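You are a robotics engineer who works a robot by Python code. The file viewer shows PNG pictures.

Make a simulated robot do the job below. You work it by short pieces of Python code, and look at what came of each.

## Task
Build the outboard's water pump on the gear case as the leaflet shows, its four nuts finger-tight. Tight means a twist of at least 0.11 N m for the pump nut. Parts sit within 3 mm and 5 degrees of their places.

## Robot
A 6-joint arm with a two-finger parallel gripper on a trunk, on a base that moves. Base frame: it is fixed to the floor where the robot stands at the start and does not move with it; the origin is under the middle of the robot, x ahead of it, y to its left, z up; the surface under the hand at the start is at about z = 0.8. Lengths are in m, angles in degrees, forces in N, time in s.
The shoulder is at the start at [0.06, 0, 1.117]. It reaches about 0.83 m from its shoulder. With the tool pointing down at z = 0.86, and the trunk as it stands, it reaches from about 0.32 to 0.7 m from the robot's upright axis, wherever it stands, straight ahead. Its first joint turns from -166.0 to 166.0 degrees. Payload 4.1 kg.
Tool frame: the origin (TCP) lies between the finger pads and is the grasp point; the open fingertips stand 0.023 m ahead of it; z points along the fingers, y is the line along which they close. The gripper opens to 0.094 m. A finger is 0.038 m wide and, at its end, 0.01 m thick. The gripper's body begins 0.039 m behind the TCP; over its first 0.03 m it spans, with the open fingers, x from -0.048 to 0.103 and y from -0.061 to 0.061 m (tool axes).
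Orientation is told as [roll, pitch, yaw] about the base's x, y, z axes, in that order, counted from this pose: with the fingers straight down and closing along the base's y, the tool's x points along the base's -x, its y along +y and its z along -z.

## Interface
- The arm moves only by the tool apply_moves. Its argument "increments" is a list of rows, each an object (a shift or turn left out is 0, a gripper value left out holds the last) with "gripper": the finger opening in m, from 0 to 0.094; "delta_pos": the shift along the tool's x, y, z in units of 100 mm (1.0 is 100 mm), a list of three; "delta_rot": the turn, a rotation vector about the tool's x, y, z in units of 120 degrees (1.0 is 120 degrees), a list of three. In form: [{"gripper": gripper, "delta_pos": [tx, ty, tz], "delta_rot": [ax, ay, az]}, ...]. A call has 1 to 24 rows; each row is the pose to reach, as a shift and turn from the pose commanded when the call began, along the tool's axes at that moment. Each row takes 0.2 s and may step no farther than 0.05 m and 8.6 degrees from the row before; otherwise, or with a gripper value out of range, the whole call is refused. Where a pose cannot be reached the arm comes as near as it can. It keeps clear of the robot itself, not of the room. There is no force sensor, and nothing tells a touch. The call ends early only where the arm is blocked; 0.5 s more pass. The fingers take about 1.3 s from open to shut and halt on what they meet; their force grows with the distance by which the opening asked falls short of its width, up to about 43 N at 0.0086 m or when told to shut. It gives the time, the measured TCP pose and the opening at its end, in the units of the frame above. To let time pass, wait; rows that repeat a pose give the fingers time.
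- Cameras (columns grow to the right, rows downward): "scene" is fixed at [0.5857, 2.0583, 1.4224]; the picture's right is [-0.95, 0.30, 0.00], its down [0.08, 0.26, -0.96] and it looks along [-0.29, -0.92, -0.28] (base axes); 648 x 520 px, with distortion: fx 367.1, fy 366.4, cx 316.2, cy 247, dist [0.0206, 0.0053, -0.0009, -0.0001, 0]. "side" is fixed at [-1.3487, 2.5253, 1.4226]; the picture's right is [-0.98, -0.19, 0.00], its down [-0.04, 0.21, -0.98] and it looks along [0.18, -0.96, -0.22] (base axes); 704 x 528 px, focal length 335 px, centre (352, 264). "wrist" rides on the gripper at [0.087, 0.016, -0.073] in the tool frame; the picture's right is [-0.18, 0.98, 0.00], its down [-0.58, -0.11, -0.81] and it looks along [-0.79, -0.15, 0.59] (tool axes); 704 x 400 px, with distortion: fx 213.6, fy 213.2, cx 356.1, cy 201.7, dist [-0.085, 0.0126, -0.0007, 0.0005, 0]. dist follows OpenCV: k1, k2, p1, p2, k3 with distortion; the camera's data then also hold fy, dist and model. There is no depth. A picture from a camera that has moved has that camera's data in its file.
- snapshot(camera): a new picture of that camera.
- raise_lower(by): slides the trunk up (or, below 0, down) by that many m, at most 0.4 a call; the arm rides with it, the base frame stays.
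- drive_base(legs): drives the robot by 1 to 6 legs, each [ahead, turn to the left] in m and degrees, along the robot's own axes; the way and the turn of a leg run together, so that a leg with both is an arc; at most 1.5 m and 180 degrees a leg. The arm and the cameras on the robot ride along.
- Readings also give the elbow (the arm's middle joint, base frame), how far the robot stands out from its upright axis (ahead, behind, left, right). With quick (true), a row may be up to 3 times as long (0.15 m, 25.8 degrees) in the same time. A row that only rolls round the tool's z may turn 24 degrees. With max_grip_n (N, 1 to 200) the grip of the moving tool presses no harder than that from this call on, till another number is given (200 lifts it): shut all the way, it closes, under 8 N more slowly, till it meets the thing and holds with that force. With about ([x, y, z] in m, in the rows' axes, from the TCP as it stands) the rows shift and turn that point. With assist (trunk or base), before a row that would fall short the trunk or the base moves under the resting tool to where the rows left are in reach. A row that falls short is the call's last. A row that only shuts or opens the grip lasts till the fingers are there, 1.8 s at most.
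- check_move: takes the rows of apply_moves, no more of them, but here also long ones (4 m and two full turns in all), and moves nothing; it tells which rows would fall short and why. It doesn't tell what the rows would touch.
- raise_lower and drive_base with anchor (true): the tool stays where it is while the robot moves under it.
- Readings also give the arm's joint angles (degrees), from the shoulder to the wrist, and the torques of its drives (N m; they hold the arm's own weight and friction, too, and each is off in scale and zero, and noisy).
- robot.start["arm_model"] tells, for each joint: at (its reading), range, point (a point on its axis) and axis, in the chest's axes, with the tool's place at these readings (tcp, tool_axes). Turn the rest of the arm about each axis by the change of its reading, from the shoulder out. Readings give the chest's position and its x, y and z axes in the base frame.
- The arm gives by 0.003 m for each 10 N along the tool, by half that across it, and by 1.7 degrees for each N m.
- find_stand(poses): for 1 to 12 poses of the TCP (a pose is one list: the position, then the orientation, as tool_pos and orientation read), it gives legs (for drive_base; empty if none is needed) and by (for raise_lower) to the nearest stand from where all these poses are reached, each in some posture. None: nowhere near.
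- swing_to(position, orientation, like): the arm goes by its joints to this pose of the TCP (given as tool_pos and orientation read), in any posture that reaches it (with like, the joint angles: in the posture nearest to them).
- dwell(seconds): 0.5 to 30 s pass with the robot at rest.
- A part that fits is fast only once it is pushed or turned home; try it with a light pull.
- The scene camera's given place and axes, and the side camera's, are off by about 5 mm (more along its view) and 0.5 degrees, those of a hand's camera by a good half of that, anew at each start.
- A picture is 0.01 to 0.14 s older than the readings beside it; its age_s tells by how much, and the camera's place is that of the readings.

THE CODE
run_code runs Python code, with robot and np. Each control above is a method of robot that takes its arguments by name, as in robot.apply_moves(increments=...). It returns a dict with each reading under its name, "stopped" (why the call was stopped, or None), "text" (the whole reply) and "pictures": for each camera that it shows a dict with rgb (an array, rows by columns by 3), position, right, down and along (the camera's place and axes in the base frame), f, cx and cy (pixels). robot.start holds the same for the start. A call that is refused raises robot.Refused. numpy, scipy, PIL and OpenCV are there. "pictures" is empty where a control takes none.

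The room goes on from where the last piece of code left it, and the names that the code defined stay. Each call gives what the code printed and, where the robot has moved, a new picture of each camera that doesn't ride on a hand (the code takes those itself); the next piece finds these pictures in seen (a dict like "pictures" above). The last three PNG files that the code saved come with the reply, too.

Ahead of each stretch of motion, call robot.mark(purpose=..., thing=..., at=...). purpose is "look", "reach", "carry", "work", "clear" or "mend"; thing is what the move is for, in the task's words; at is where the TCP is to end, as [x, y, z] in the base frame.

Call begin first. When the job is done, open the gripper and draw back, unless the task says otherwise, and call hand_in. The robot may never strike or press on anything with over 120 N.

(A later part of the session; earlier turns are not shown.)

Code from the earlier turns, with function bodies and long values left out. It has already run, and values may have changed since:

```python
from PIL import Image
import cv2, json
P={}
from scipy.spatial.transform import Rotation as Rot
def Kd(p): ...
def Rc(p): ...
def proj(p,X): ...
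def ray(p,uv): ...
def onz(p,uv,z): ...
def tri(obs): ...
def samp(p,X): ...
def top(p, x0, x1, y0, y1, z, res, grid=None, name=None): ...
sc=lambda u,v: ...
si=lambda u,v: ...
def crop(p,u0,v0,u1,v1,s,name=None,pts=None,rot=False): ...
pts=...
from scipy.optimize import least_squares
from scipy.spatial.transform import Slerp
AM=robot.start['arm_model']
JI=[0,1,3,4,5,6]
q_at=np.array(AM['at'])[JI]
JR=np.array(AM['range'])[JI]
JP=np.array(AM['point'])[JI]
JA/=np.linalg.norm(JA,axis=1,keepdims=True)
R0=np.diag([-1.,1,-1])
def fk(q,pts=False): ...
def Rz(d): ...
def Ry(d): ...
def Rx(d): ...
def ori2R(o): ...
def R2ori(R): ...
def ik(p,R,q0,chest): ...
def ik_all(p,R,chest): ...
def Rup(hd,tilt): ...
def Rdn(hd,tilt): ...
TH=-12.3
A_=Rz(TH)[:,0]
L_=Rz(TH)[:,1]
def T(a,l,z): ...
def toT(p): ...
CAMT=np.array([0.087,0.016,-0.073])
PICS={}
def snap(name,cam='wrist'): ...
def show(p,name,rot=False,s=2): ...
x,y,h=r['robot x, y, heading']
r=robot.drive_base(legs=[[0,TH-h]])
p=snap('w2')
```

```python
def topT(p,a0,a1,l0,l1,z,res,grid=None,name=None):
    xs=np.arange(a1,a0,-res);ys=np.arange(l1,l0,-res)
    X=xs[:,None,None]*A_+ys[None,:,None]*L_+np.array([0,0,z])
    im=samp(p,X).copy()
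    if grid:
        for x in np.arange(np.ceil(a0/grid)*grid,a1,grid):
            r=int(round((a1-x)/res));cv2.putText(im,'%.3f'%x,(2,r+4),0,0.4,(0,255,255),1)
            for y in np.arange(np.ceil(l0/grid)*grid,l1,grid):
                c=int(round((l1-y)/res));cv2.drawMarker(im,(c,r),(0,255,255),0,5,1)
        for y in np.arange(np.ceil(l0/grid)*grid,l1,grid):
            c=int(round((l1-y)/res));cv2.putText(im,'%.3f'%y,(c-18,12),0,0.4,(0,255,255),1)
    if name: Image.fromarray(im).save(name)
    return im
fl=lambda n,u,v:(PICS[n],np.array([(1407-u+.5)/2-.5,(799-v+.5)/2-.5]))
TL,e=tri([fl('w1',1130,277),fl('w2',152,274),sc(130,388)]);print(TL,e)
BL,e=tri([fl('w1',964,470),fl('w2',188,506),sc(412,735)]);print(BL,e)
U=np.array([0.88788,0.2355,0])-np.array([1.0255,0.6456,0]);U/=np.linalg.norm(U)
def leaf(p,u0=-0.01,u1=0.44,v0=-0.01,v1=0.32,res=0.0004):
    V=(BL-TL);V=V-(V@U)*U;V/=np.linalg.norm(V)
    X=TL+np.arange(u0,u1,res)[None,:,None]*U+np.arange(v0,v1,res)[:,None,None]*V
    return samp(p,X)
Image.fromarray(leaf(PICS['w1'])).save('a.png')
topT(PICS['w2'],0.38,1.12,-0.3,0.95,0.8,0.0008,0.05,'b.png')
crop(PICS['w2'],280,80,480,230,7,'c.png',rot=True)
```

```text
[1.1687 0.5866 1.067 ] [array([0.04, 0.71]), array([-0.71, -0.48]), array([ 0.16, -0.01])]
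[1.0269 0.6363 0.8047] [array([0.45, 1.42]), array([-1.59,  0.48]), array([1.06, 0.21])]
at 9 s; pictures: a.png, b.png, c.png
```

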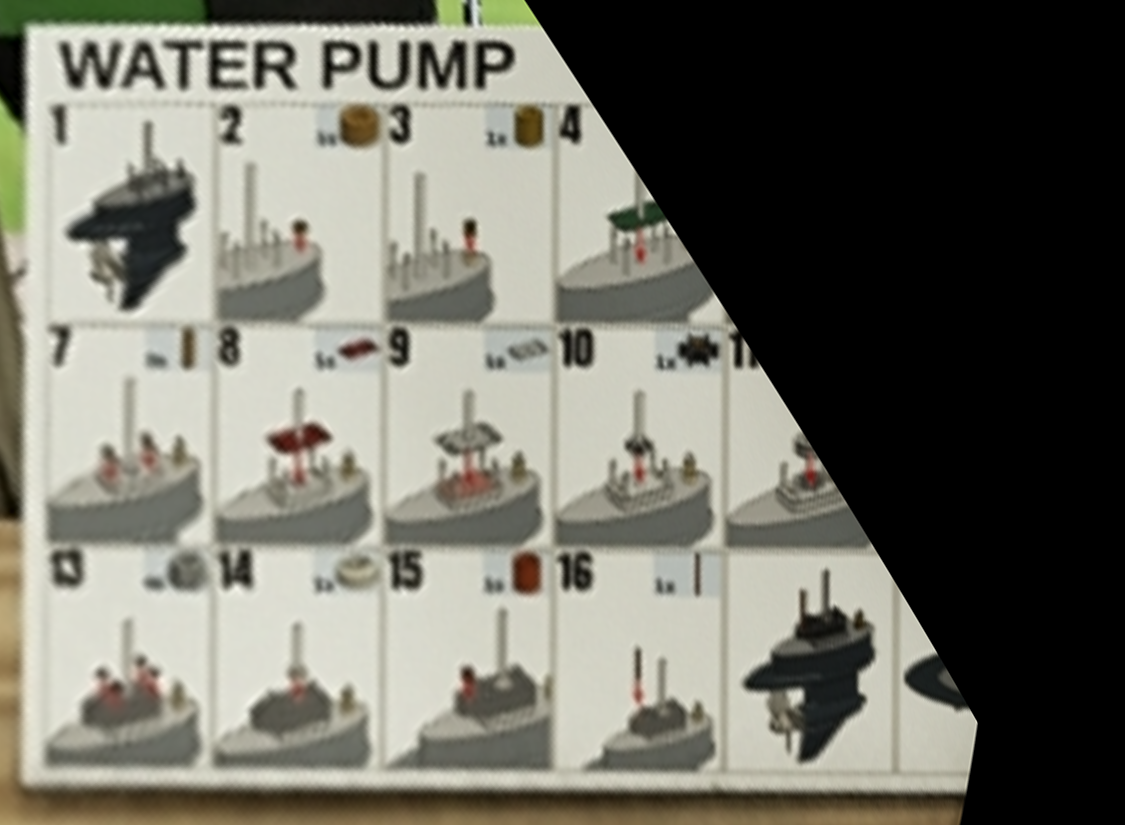

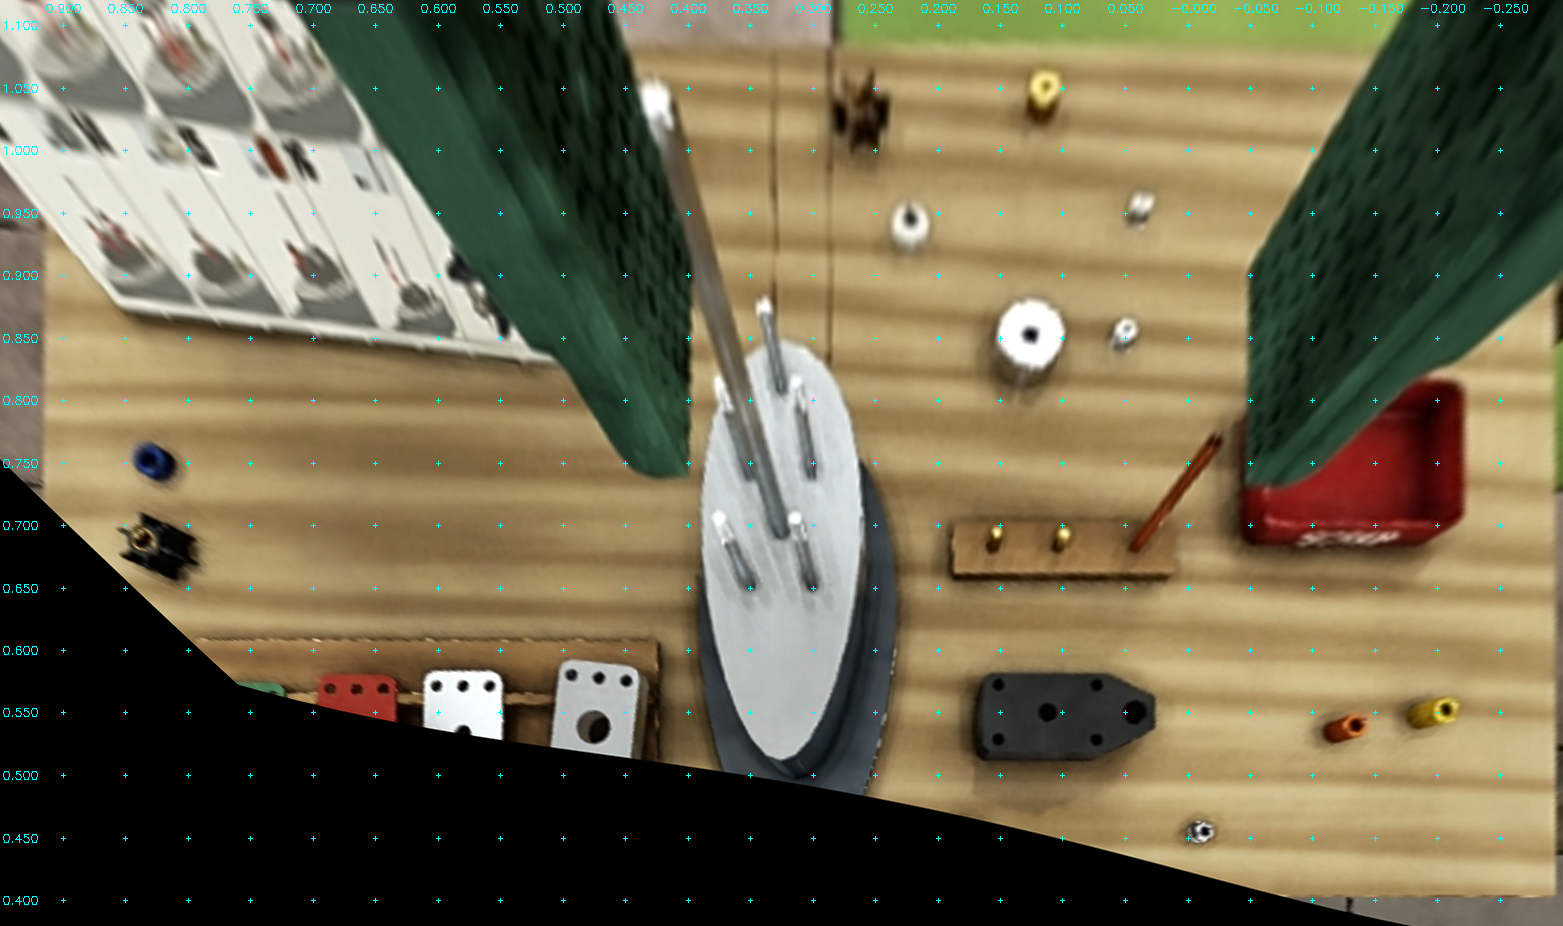

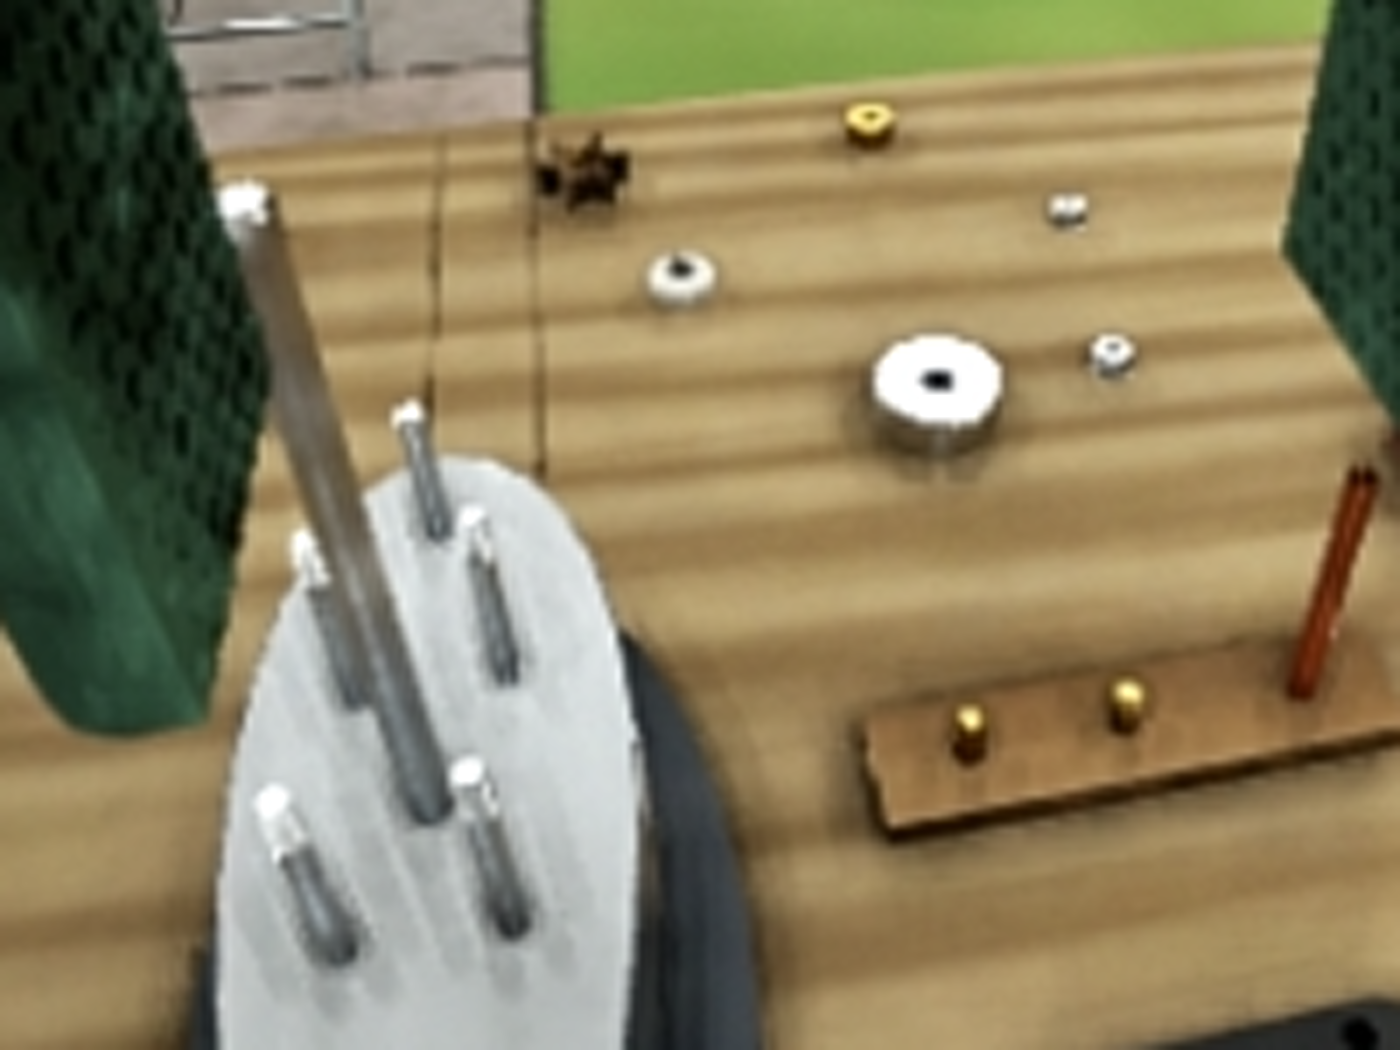

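```python
# camera in tool frame from the start reading
r0=robot.start
Rt=ori2R(r0['orientation']);pw=r0['pictures']['wrist']
CAMR=Rc(pw)@Rt   # rows right, down, along in tool axes
CAMT=Rt.T@(pw['position']-np.array(r0['tool_pos']))
print(CAMR,CAMT)
def camat(pos,R,rgb=None):
    p=dict(P['wrist']);C=CAMR@R.T
    p.update(position=pos+R@CAMT,right=C[0],down=C[1],along=C[2]);
    if rgb is not None:p['rgb']=rgb
    return p
V=(BL-TL);V=V-(V@U)*U;V/=np.linalg.norm(V);N=np.cross(V,U);N*=np.sign(N[2]);print(U,V,N)
chest=(np.array([0.2009,0.3708,1.1177]),-12.95)
def simleaf(pos,R,name):
    p=camat(pos,R);im=P['wrist']['rgb'].copy()//2
    for i in range(7):
        pts=TL+U*(0.01+i*0.068)+V*np.linspace(0.03,0.297,30)[:,None]
        cv2.polylines(im,[np.nan_to_num(proj(p,pts)).astype(np.int32)],False,(0,255,255))
    for j in range(4):
        pts=TL+V*(0.03+j*0.089)+U*np.linspace(0.01,0.418,30)[:,None]
        cv2.polylines(im,[np.nan_to_num(proj(p,pts)).astype(np.int32)],False,(0,255,255))
    print(name,'tcp',toT(pos),'tip dist',(pos+R[:,2]*0.023-TL)@N,ik_all(pos,R,chest))
    return im[::-1,::-1]
ims=[]
for u,v,d,hd,t in [(0.30,0.16,0.21,-10,42),(0.32,0.12,0.19,-10,35),(0.27,0.15,0.24,-12,45),(0.33,0.2,0.18,-12,45)]:
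    R=Rdn(hd,t);pos=TL+U*u+V*v+N*d-R@CAMT
    ims.append(simleaf(pos,R,str((u,v,d))))
Image.fromarray(np.vstack([np.hstack(ims[:2]),np.hstack(ims[2:])])).save('a.png')
```

```text
[[-0.1823  0.9832  0.0009]
 [-0.5819 -0.1072 -0.8062]
 [-0.7926 -0.1475  0.5916]] [ 0.0875  0.0151 -0.0739]
[-0.3181 -0.948   0.    ] [-0.4711  0.1581 -0.8678] [-0.8227  0.2761  0.497 ]
(0.3, 0.16, 0.21) tcp [0.839  0.5419 1.0362] tip dist 0.08994223735580102 [array([-14.,  46.,  74., -23.,  20.,  31.]), array([ -14.,   46.,   74.,  157.,  -20., -149.])]
(0.32, 0.12, 0.19) tcp [0.8735 0.5179 1.047 ] tip dist 0.06436121285853988 [array([-11.,  54.,  55.,  -8.,  36.,  13.])]
(0.27, 0.15, 0.24) tcp [0.8206 0.57   1.0658] tip dist 0.12281264742769032 [array([-18.,  41.,  78., -37.,  20.,  48.]), array([ -18.,   41.,   78.,  143.,  -20., -132.])]
(0.33, 0.2, 0.18) tcp [0.8411 0.5074 0.9926] tip dist 0.0628126474276903 [array([-11.,  49.,  79., -44.,  11.,  51.]), array([ -11.,   49.,   79.,  136.,  -11., -130.])]
at 9 s; pictures: a.png
```

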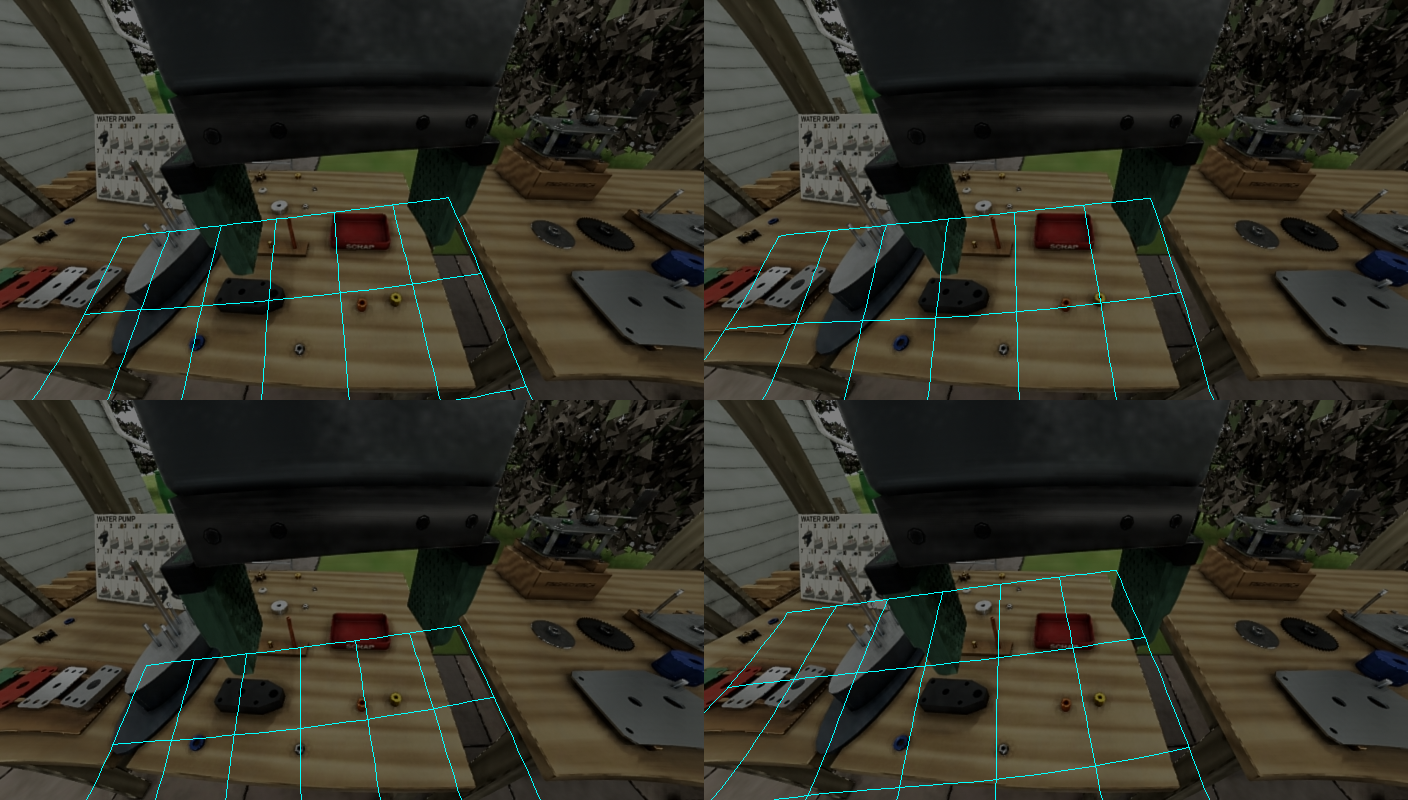

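```python
ims=[]
for u,v,d,hd,t in [(0.31,0.15,0.21,-10,25),(0.32,0.12,0.19,-10,20),(0.32,0.17,0.20,-12,28),(0.33,0.13,0.21,-12,22)]:
    R=Rdn(hd,t);pos=TL+U*u+V*v+N*d-R@CAMT
    ims.append(simleaf(pos,R,str((u,v,d))))
Image.fromarray(np.vstack([np.hstack(ims[:2]),np.hstack(ims[2:])])).save('a.png')
class S: pass
st=S()
def sync(r):
    st.p=np.array(r['tool_pos'],float);st.R=ori2R(r['orientation']);upd(r)
def upd(r):
    st.r=r;st.q=np.array(r['joint angles'])[JI];st.w=r['gripper_width']
    ax=r['chest axes'][0];st.chest=(np.array(r['chest position']),np.degrees(np.arctan2(ax[1],ax[0])))
    st.mp=np.array(r['tool_pos'],float);st.mR=ori2R(r['orientation'])
sync(r);st.g=0.094
def snap(name,cam='wrist'):
    p=robot.snapshot(camera=cam)['pictures'][cam]
    p.update(cp=st.p.copy(),cR=st.R.copy(),mp=st.mp.copy(),mR=st.mR.copy(),q=st.q.copy(),w=st.w,chest=st.chest)
    PICS[name]=p;return p
def ang(Ra,Rb): return np.degrees(Rot.from_matrix(Ra.T@Rb).magnitude())
def path(wps,v=0.04,w=7.5,blend=0.03,ease=True,p0=None,Rs=None):
    """wps: list of (pos,R); returns poses, one per row, corners rounded"""
    Ps=[st.p if p0 is None else p0]+[np.array(a,float) for a,b in wps];Rs_=[st.R if Rs is None else Rs]+[b for a,b in wps]
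    d=[max(np.linalg.norm(Ps[i+1]-Ps[i])/v,ang(Rs_[i],Rs_[i+1])/w,1e-3) for i in range(len(wps))]
    s=np.r_[0,np.cumsum(d)];sl=Slerp(s,Rot.from_matrix(np.array(Rs_)));Ps=np.array(Ps)
    n=max(1,int(np.ceil(s[-1]+(1 if ease and s[-1]>2 else 0))))
    if ease and n>3:
        inc=np.ones(n);inc[0]=inc[-1]=0.5;t=np.cumsum(inc)/inc.sum()*s[-1]
    else: t=np.arange(1,n+1)/n*s[-1]
    t=np.clip(t,0,s[-1]);out=[]
    for ti in t:
        h=min(blend/v,ti,s[-1]-ti);tt=np.clip(ti+np.linspace(-h,h,7),0,s[-1])
        out.append((np.array([np.interp(tt,s,Ps[:,k]).mean() for k in range(3)]),sl(tt).mean().as_matrix()))
    return out
def rows_of(poses,g=None):
    rows=[]
    for i,(p,R) in enumerate(poses):
        row=dict(delta_pos=[float(x) for x in st.R.T@(p-st.p)*10],delta_rot=[float(x) for x in Rot.from_matrix(st.R.T@R).as_rotvec()/np.radians(120)])
        if g is not None: row['gripper']=float(g[i] if np.ndim(g) else g)
        rows.append(row)
    return rows
def simq(poses,q=None,chest=None,verbose=True):
    q=st.q.copy() if q is None else q;Q=[];E=[]
    for p,R in poses:
        q,e=ik(p,R,q,chest or st.chest);Q.append(q);E.append(e)
    Q=np.array(Q)
    if verbose: print('n',len(Q),'maxerr',round(max(E),1),'maxstep',np.abs(np.diff(Q,axis=0)).max(0).round() if len(Q)>1 else 0,'min',Q.min(0).round(),'max',Q.max(0).round(),'end',Q[-1].round())
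    return Q,np.array(E)
def run(poses,g=None,**kw):
    i=0
    while i<len(poses):
        n=len(poses)-i;k=n if n<=24 else int(np.ceil(n/np.ceil(n/24)))
        ch=poses[i:i+k];gg=g[i:i+k] if np.ndim(g) else g
        r=robot.apply_moves(increments=rows_of(ch,gg),**kw);i+=k
        if gg is not None: st.g=gg[-1] if np.ndim(gg) else gg
        upd(r)
        if r['stopped']:
            print('STOPPED',r['stopped'],r['text']);sync(r);raise RuntimeError('stopped')
        st.p,st.R=ch[-1][0].copy(),ch[-1][1].copy()
    rep();return r
def rep():
    print('t',st.r['time'],'T',toT(st.mp),'err mm',((toT(st.mp)-toT(st.p))*1000).round(1),'rot',np.degrees(Rot.from_matrix(st.mR@st.R.T).as_rotvec()).round(2),'w',st.w,'q',st.q,'tq',st.r['joint torques'],'cz',st.chest[0][2])
def go(wps,g=None,v=0.04,w=7.5,blend=0.03,**kw):
    poses=path(wps,v,w,blend)
    Q,E=simq(poses,verbose=False)
    if E.max()>1.5 and not kw.pop('force',False):
        simq(poses);raise RuntimeError('ik')
    kw.pop('force',None)
    return run(poses,g,**kw)
def chk(poses):
    r=robot.check_move(increments=rows_of(poses[:24]));print(r['text'])
```

```text
(0.31, 0.15, 0.21) tcp [0.839  0.5312 1.0112] tip dist 0.07960187577056048 [array([-13.,  55.,  58.,  -6.,  43.,  13.])]
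(0.32, 0.12, 0.19) tcp [0.8669 0.5177 1.0178] tip dist 0.05868139140145791 [array([-11.,  67.,  34.,  -3.,  60.,   9.])]
(0.32, 0.17, 0.2) tcp [0.8376 0.5176 0.9947] tip dist 0.07058827206914811 [array([-12.,  54.,  64.,  -9.,  35.,  17.])]
(0.33, 0.13, 0.21) tcp [0.8445 0.5064 1.0229] tip dist 0.07891691949981784 [array([-10.,  56.,  53.,  -5.,  49.,  12.])]
at 9 s; pictures: a.png
```

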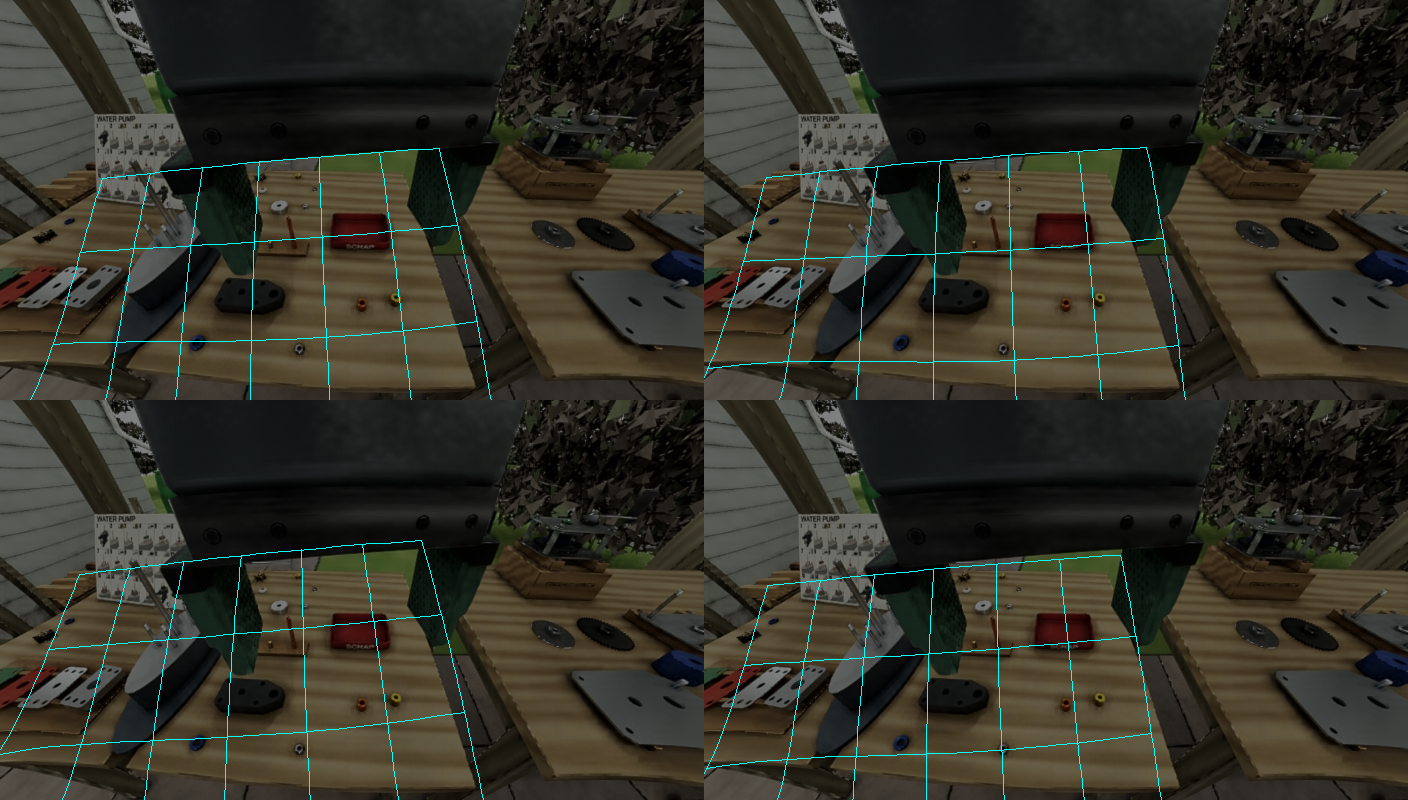

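```python
for n in ['w0','w1','w2']: pass
R=Rdn(-12,26);pos=TL+U*0.335+V*0.16+N*0.205-R@CAMT
robot.mark(purpose='look',thing='leaflet',at=[float(x) for x in pos])
go([(T(0.62,0.47,1.14),Rdn(-12,12)),(pos,R)],v=0.045)
p=snap('w3');show(p,'a.png',True)
Image.fromarray(leaf(p,res=0.0003)).save('b.png')
```

```text
t 12.2 T [0.8377 0.5025 1.0025] err mm [ 2.  -0.1  0.5] rot [ 0.02  0.1  -0.1 ] w 0.0941 q [-10.1  52.8  63.2  -6.4  38.6  13.3] tq [-0.25, -20.95, 0.48, -8.01, -0.03, -0.59, 0.07] cz 1.1177
at 12 s; pictures: scene, side, a.png, b.png
```

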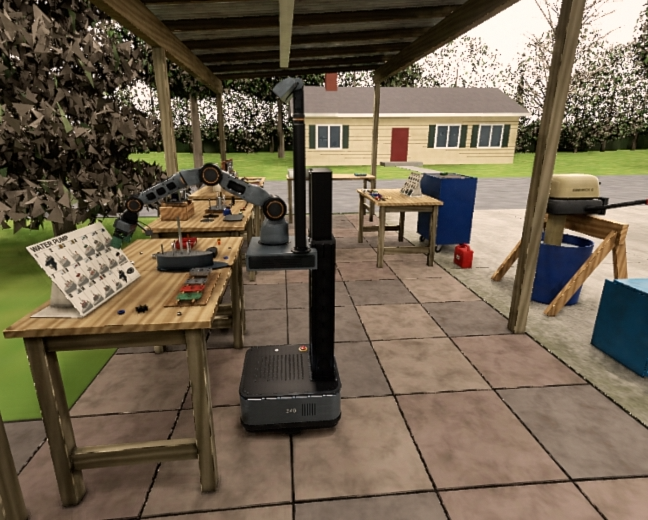

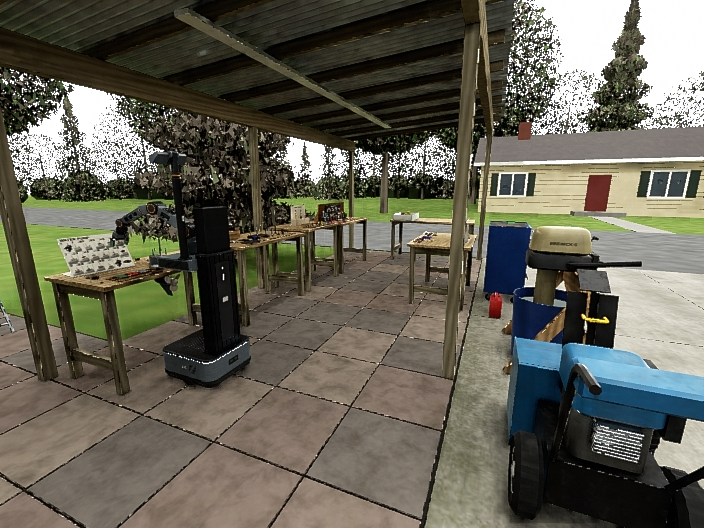

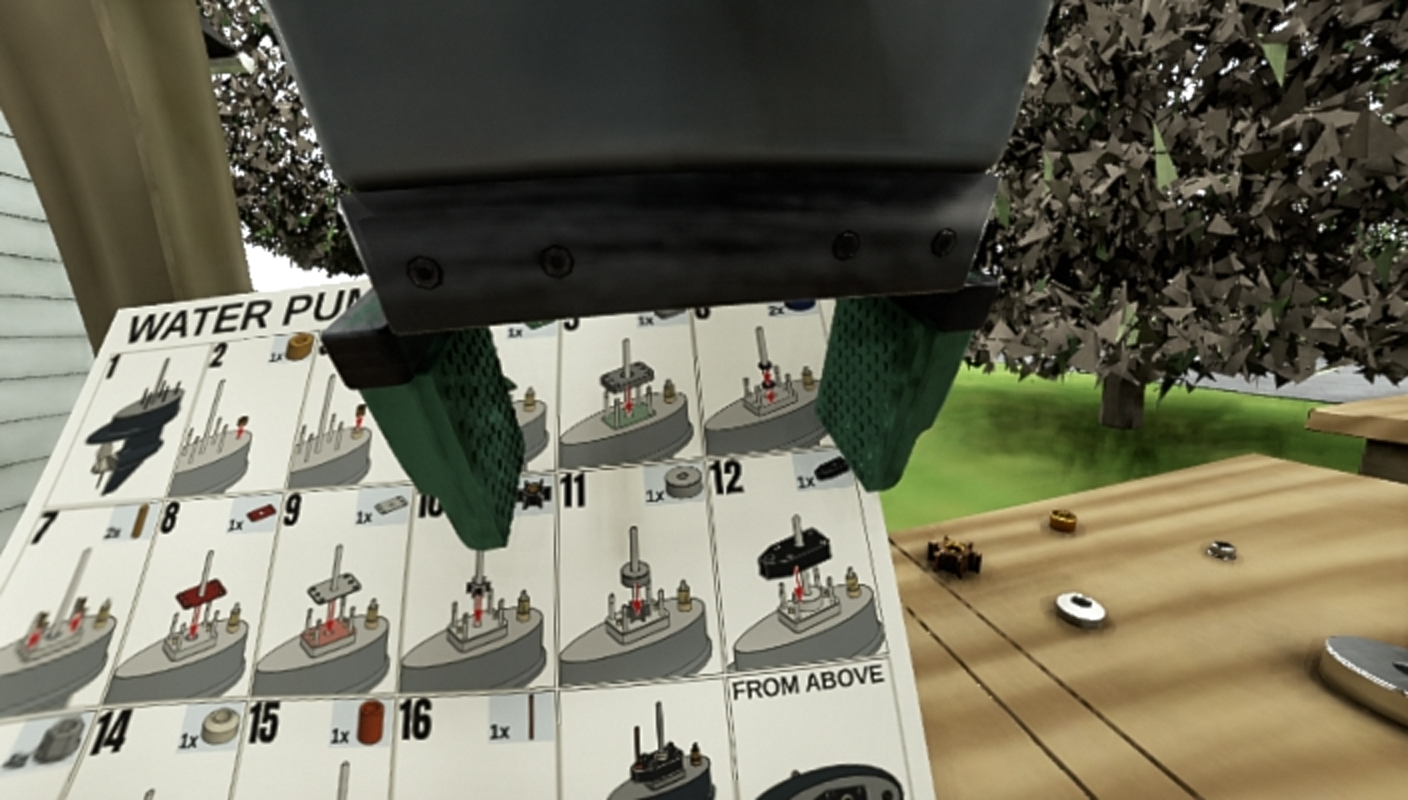

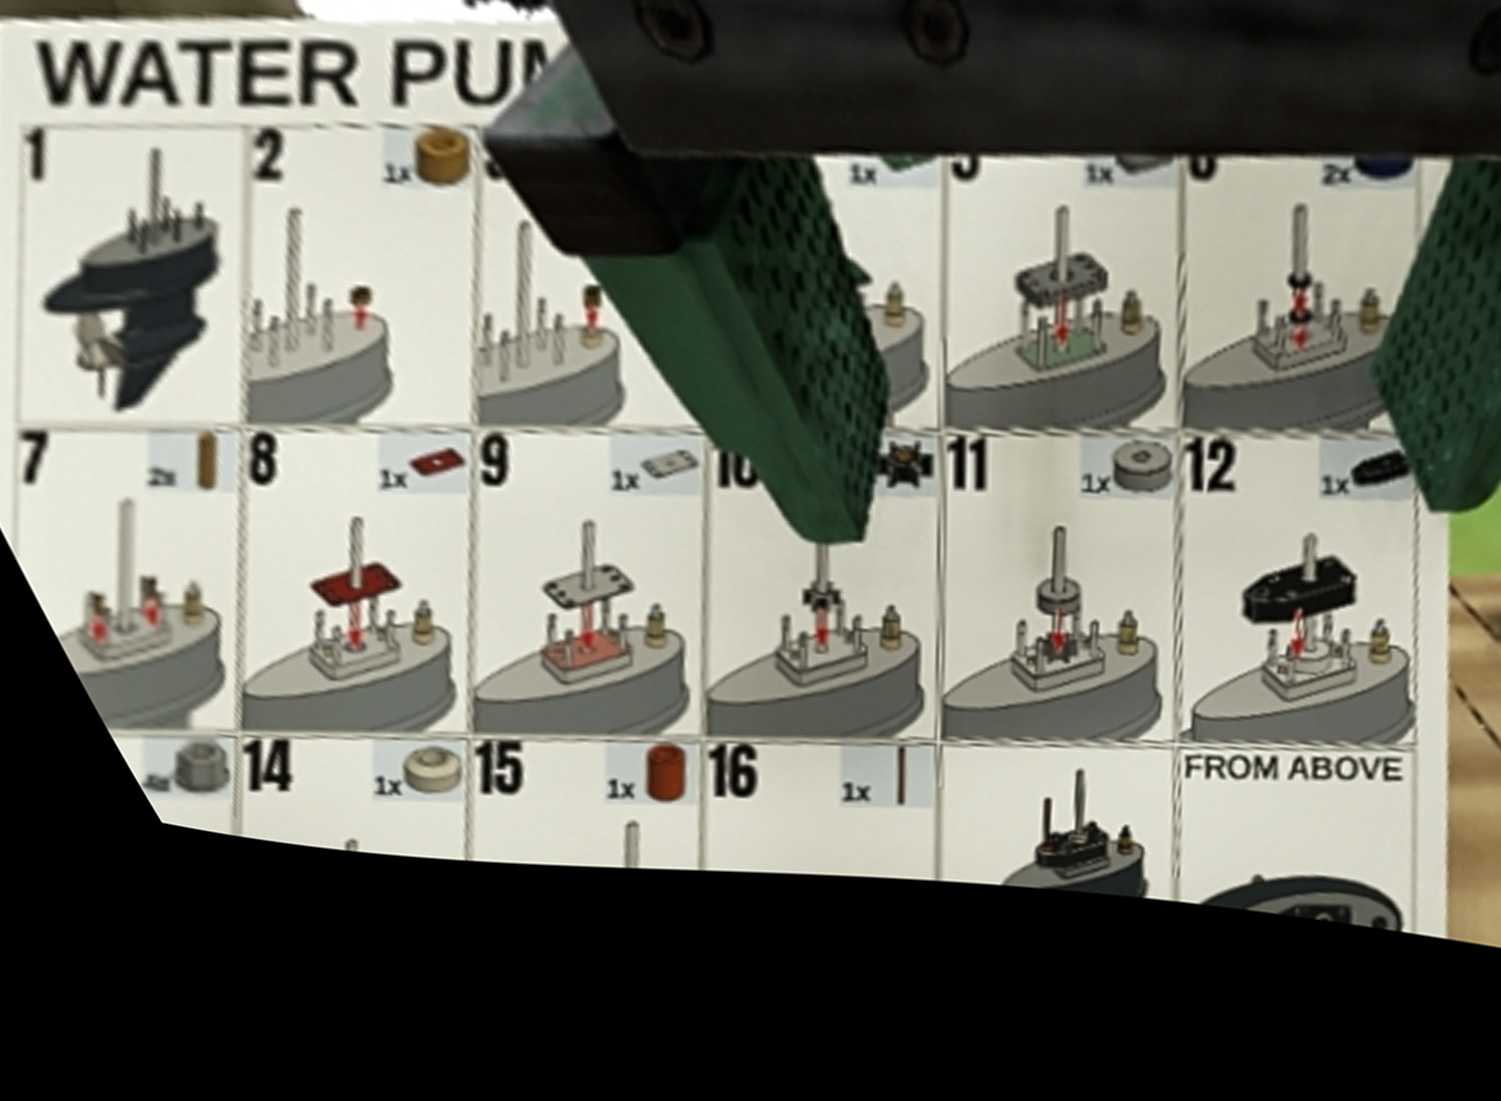

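```python
p=PICS['w3']
Image.fromarray(leaf(p,0.2,0.43,0.03,0.29,0.0002)).save('a.png')
a=crop(p,130,90,260,150,10,rot=True)
b=crop(PICS['w1'],230,110,360,170,10,rot=True)
Image.fromarray(np.vstack([a,b])).save('b.png')
crop(seen['scene'],95,165,215,275,10,'c.png')
print(st.R.T@(p['position']-st.p),st.mR.T@(p['position']-st.mp));print(Rc(p)@st.R,Rc(p)@st.mR)
```

```text
[ 0.0845  0.0157 -0.074 ] [ 0.0867  0.0156 -0.0743]
[[-0.1837  0.983   0.0002]
 [-0.583  -0.1088 -0.8052]
 [-0.7914 -0.148   0.5931]] [[-0.1821  0.9833 -0.0009]
 [-0.5818 -0.1085 -0.8061]
 [-0.7927 -0.1463  0.5918]]
at 12 s; pictures: a.png, b.png, c.png
```

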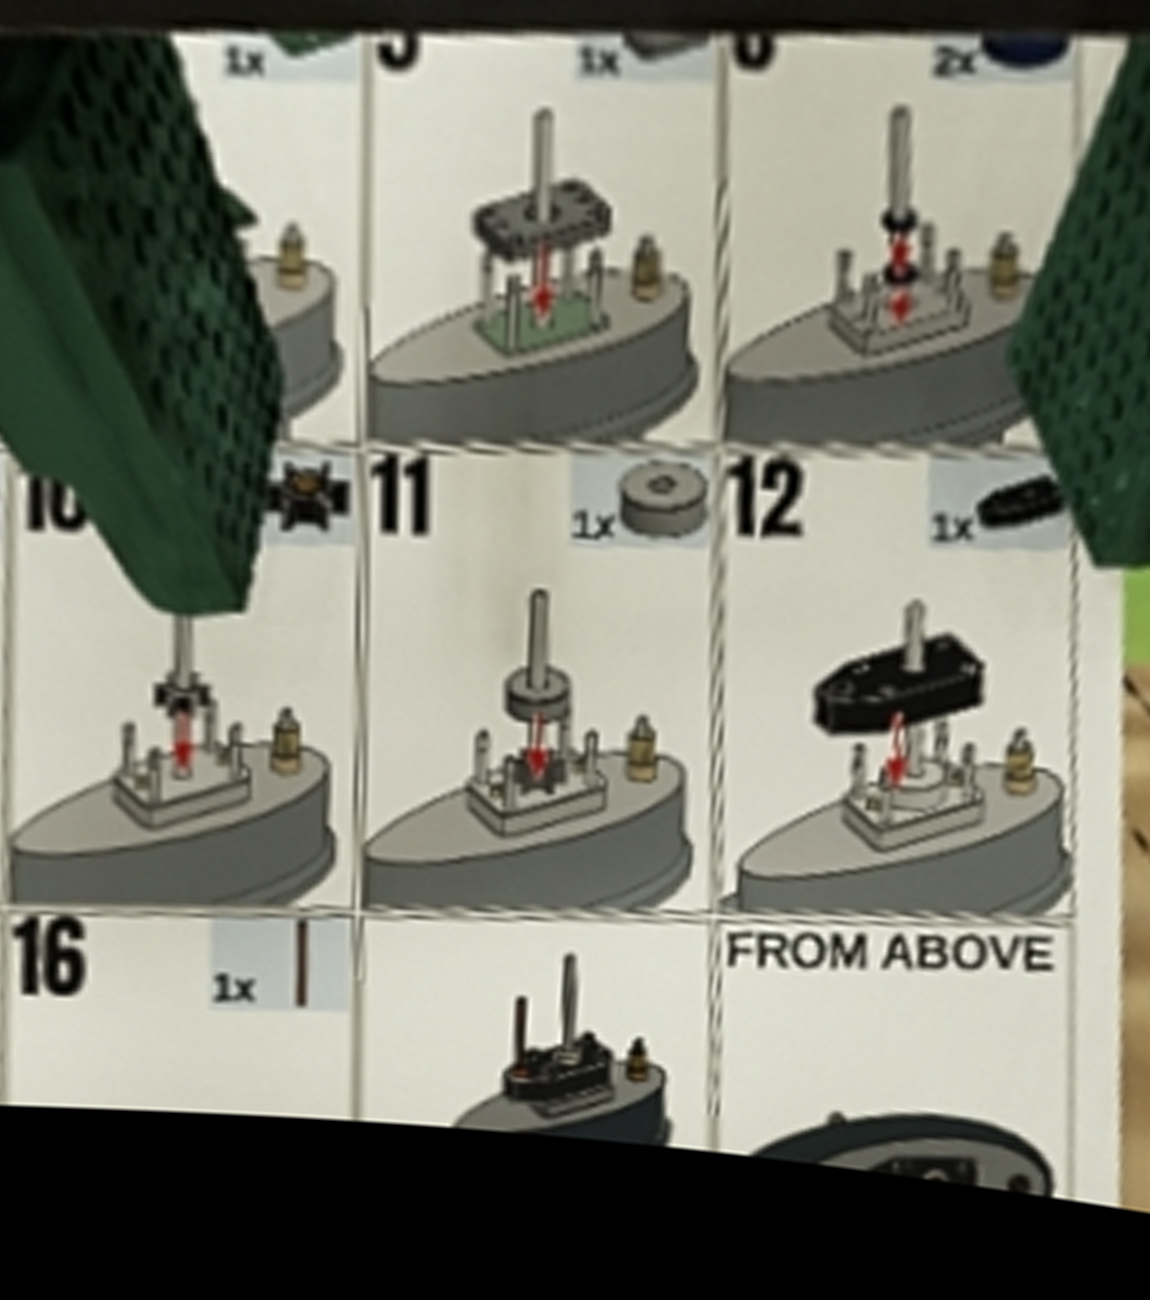

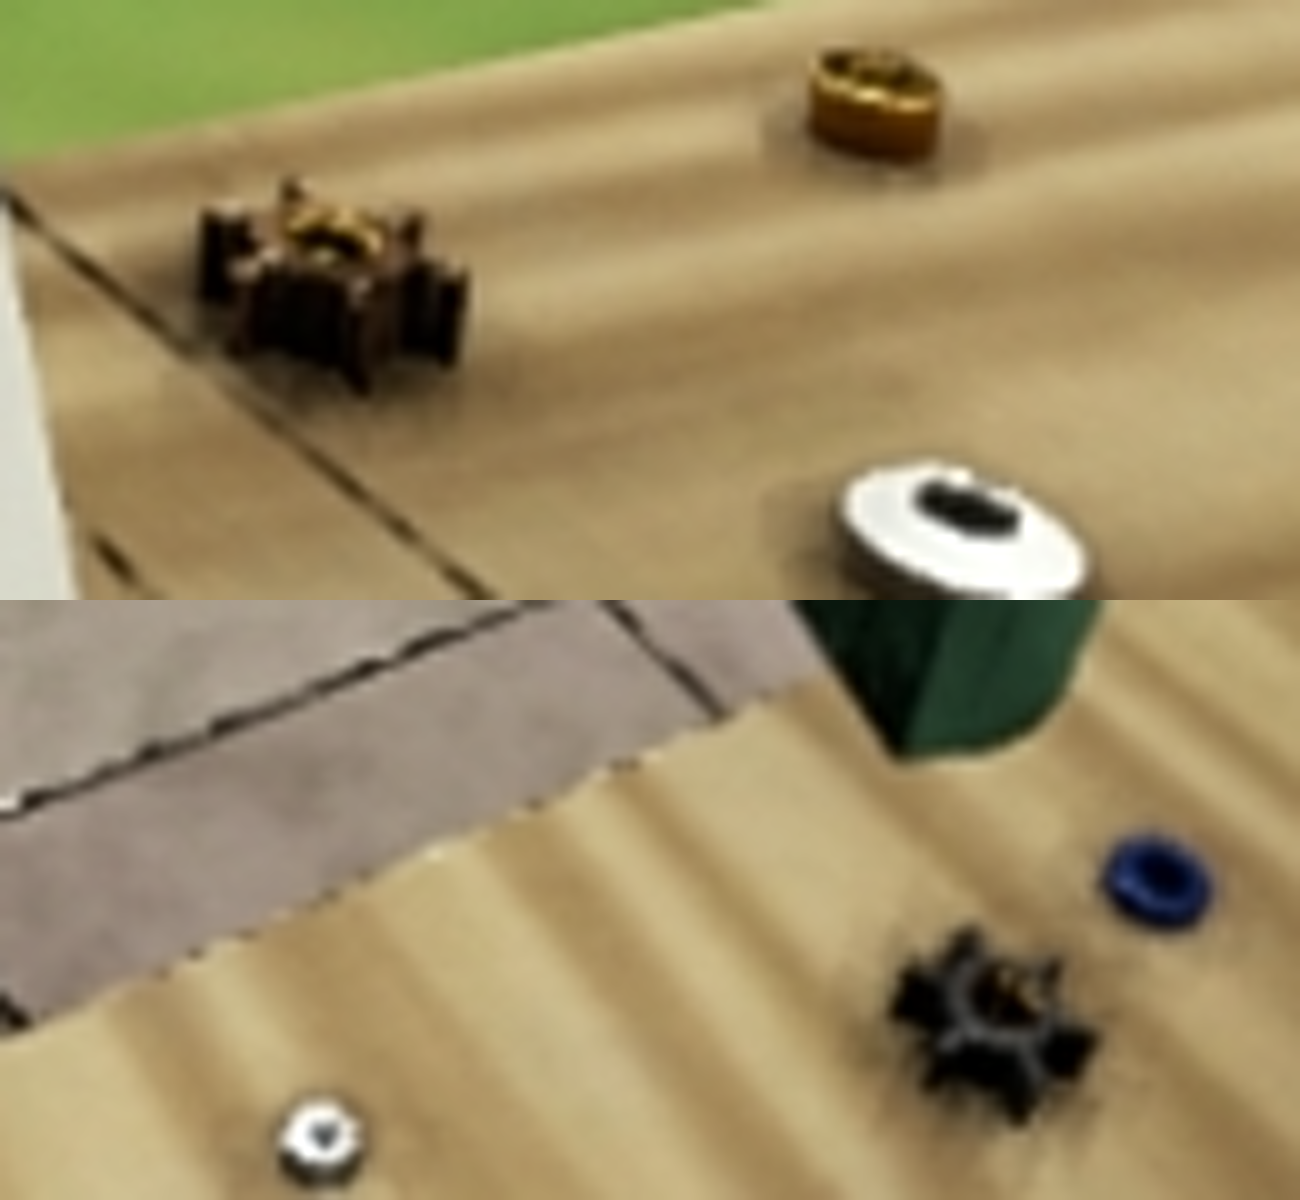

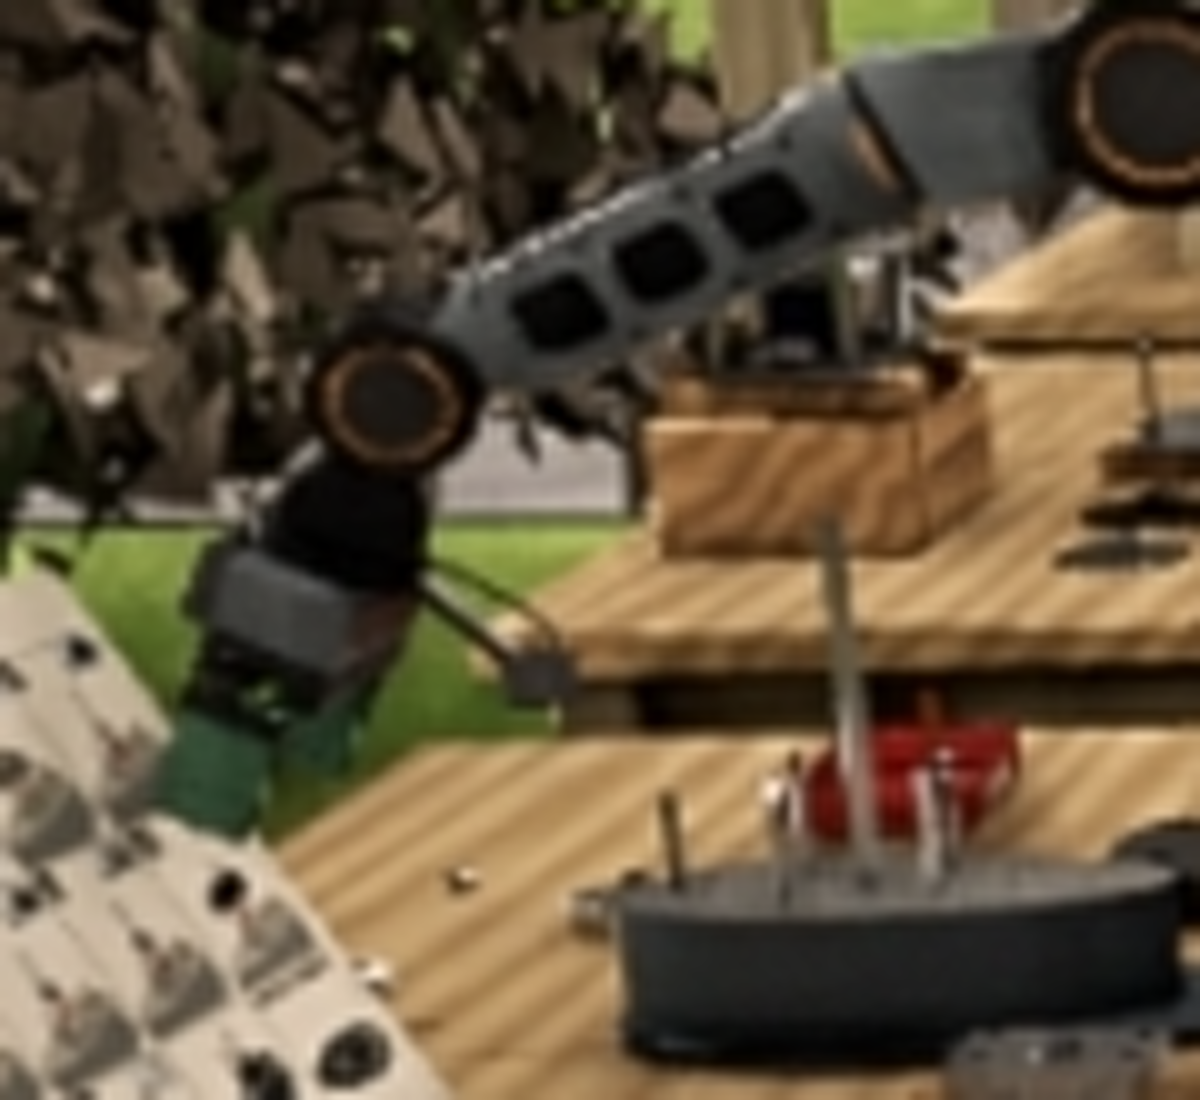

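```python
def camtool(rgb):
    p=dict(P['wrist']);p.update(position=CAMT.copy(),right=CAMR[0],down=CAMR[1],along=CAMR[2],rgb=rgb);return p
CAMT=np.array([0.087,0.0156,-0.0737])
def padview(rgb,y,res=0.0001,name=None):
    pt=camtool(rgb)
    xs=np.arange(-0.035,0.035,res);zs=np.arange(-0.035,0.035,res)
    X=np.stack(np.broadcast_arrays(xs[None,:],y,zs[:,None]),-1)
    im=(255*(samp(pt,X)/255.)**0.6).astype(np.uint8)
    for x in np.arange(-0.03,0.031,0.01):
        for z in np.arange(-0.03,0.031,0.01):
            cv2.drawMarker(im,(int((x+0.035)/res),int((z+0.035)/res)),(255,0,0) if abs(x)+abs(z)<1e-6 else (0,255,255),0,7,1)
    cv2.rectangle(im,(int(0.016/res),int(0.012/res)),(int(0.054/res),int(0.058/res)),(255,255,0),1)
    return im
Image.fromarray(np.hstack([padview(PICS['w0']['rgb'],0.047),padview(PICS['w0']['rgb'],-0.047)])).save('a.png')
im=crop(PICS['w0'],190,100,560,290,4,rot=True);Image.fromarray((255*(im/255.)**0.6).astype(np.uint8)).save('b.png')
```

```text
at 12 s; pictures: a.png, b.png
```

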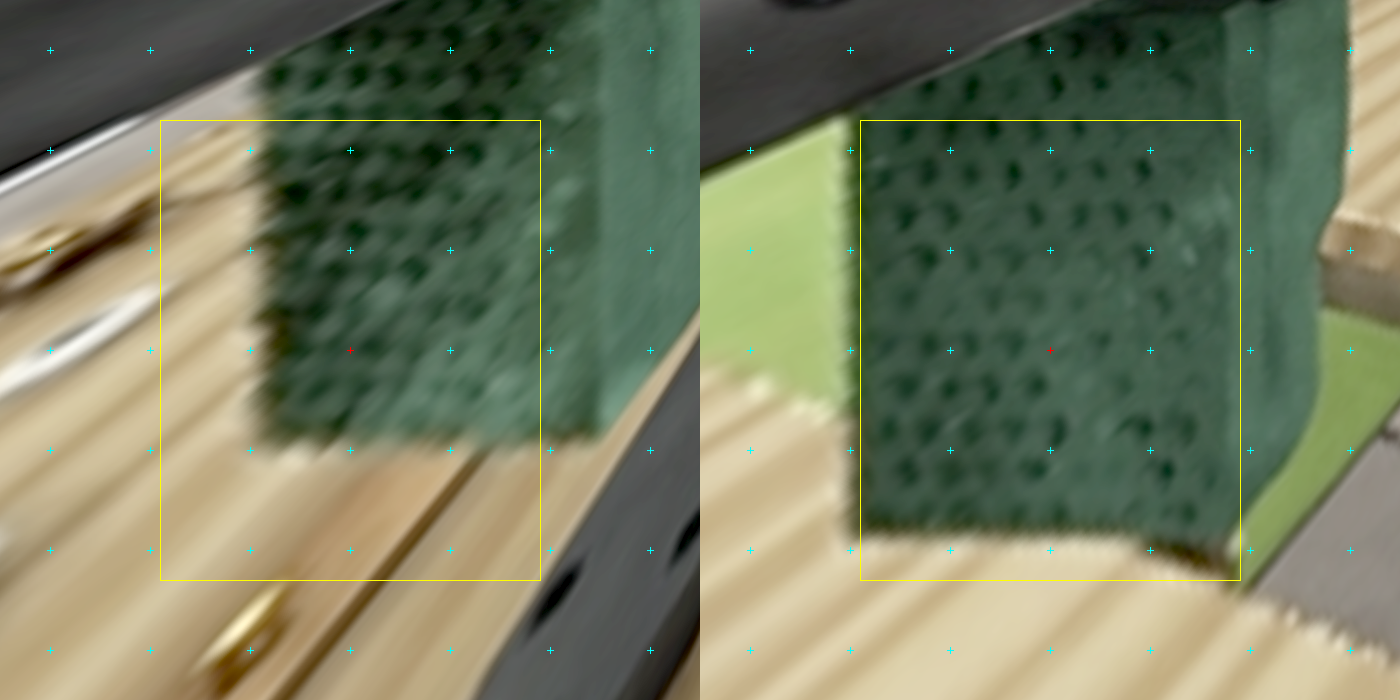

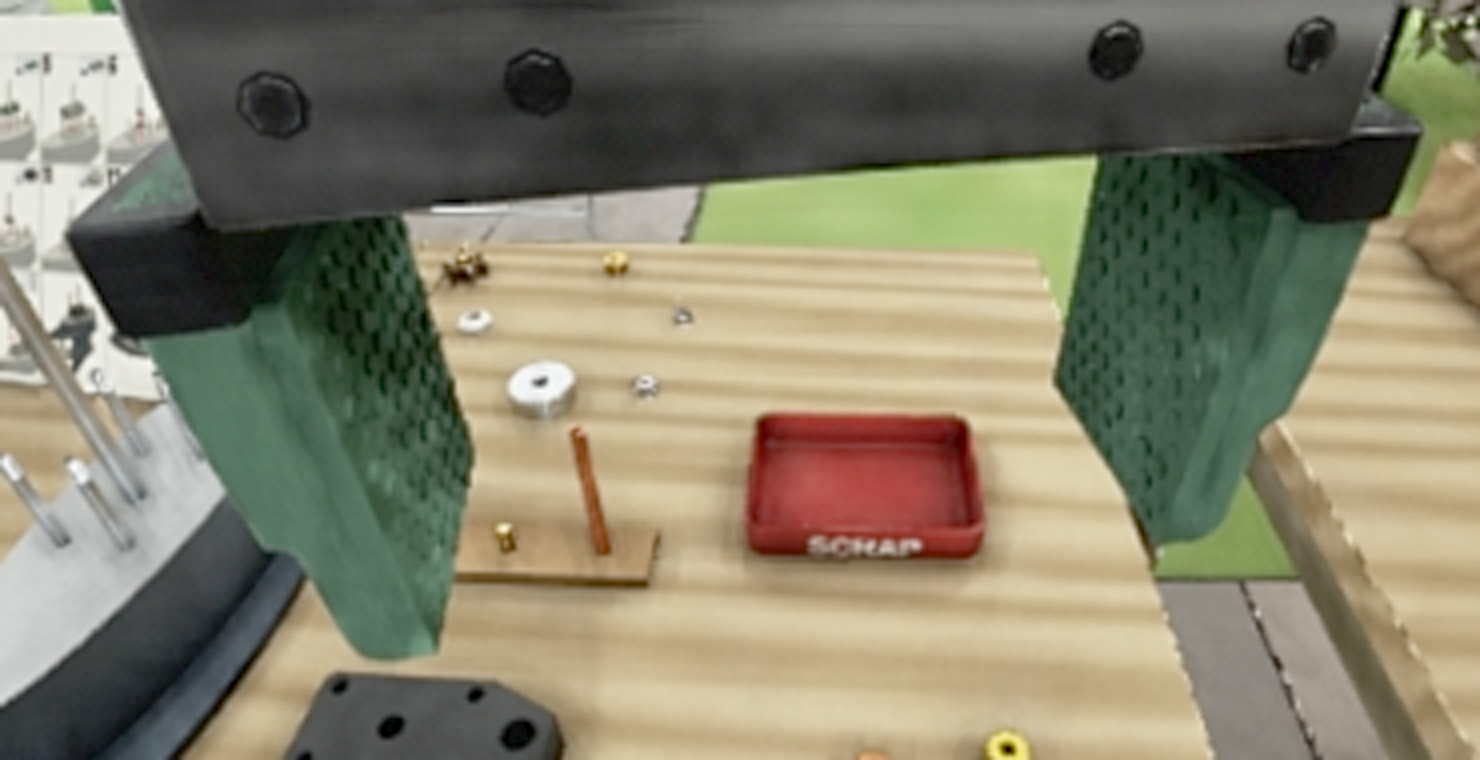

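```python
def cropg(p,u0,v0,u1,v1,s,name=None,step=10,gam=1.0,pts=None,curves=None):
    im=cv2.resize(p['rgb'][v0:v1,u0:u1],None,fx=s,fy=s,interpolation=cv2.INTER_CUBIC)
    im=(255*(im/255.)**gam).astype(np.uint8)
    f=lambda uv:((np.asarray(uv)-[u0,v0]+.5)*s-.5)
    if step:
        for u in range(int(np.ceil(u0/step)*step),u1,step):
            c=int(round(f([u,v0])[0]));cv2.putText(im,str(u),(c-12,10),0,0.35,(0,255,255),1)
            for v in range(int(np.ceil(v0/step)*step),v1,step):
                cv2.drawMarker(im,tuple(int(round(x)) for x in f([u,v])),(0,255,255),0,3,1)
        for v in range(int(np.ceil(v0/step)*step),v1,step):
            cv2.putText(im,str(v),(0,int(round(f([u0,v])[1]))+4),0,0.35,(0,255,255),1)
    if pts is not None:
        for uv in proj(p,np.array(pts)):
            if np.isfinite(uv).all(): cv2.drawMarker(im,tuple(int(round(x)) for x in f(uv)),(255,0,0),0,7,1)
    if curves is not None:
        for c in curves:
            uv=proj(p,c);uv=uv[np.isfinite(uv).all(1)]
            if len(uv)>1: cv2.polylines(im,[np.round(f(uv)*16).astype(np.int32)],False,(255,0,255),1,cv2.LINE_AA,4)
    if name: Image.fromarray(im).save(name)
    return im
cropg(PICS['w0'],500,130,590,250,9,'a.png')
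cropg(PICS['w2'],380,80,470,210,9,'b.png')
cropg(PICS['sc0'],150,205,225,280,14,'c.png')
```

```text
at 12 s; pictures: a.png, b.png, c.png
```

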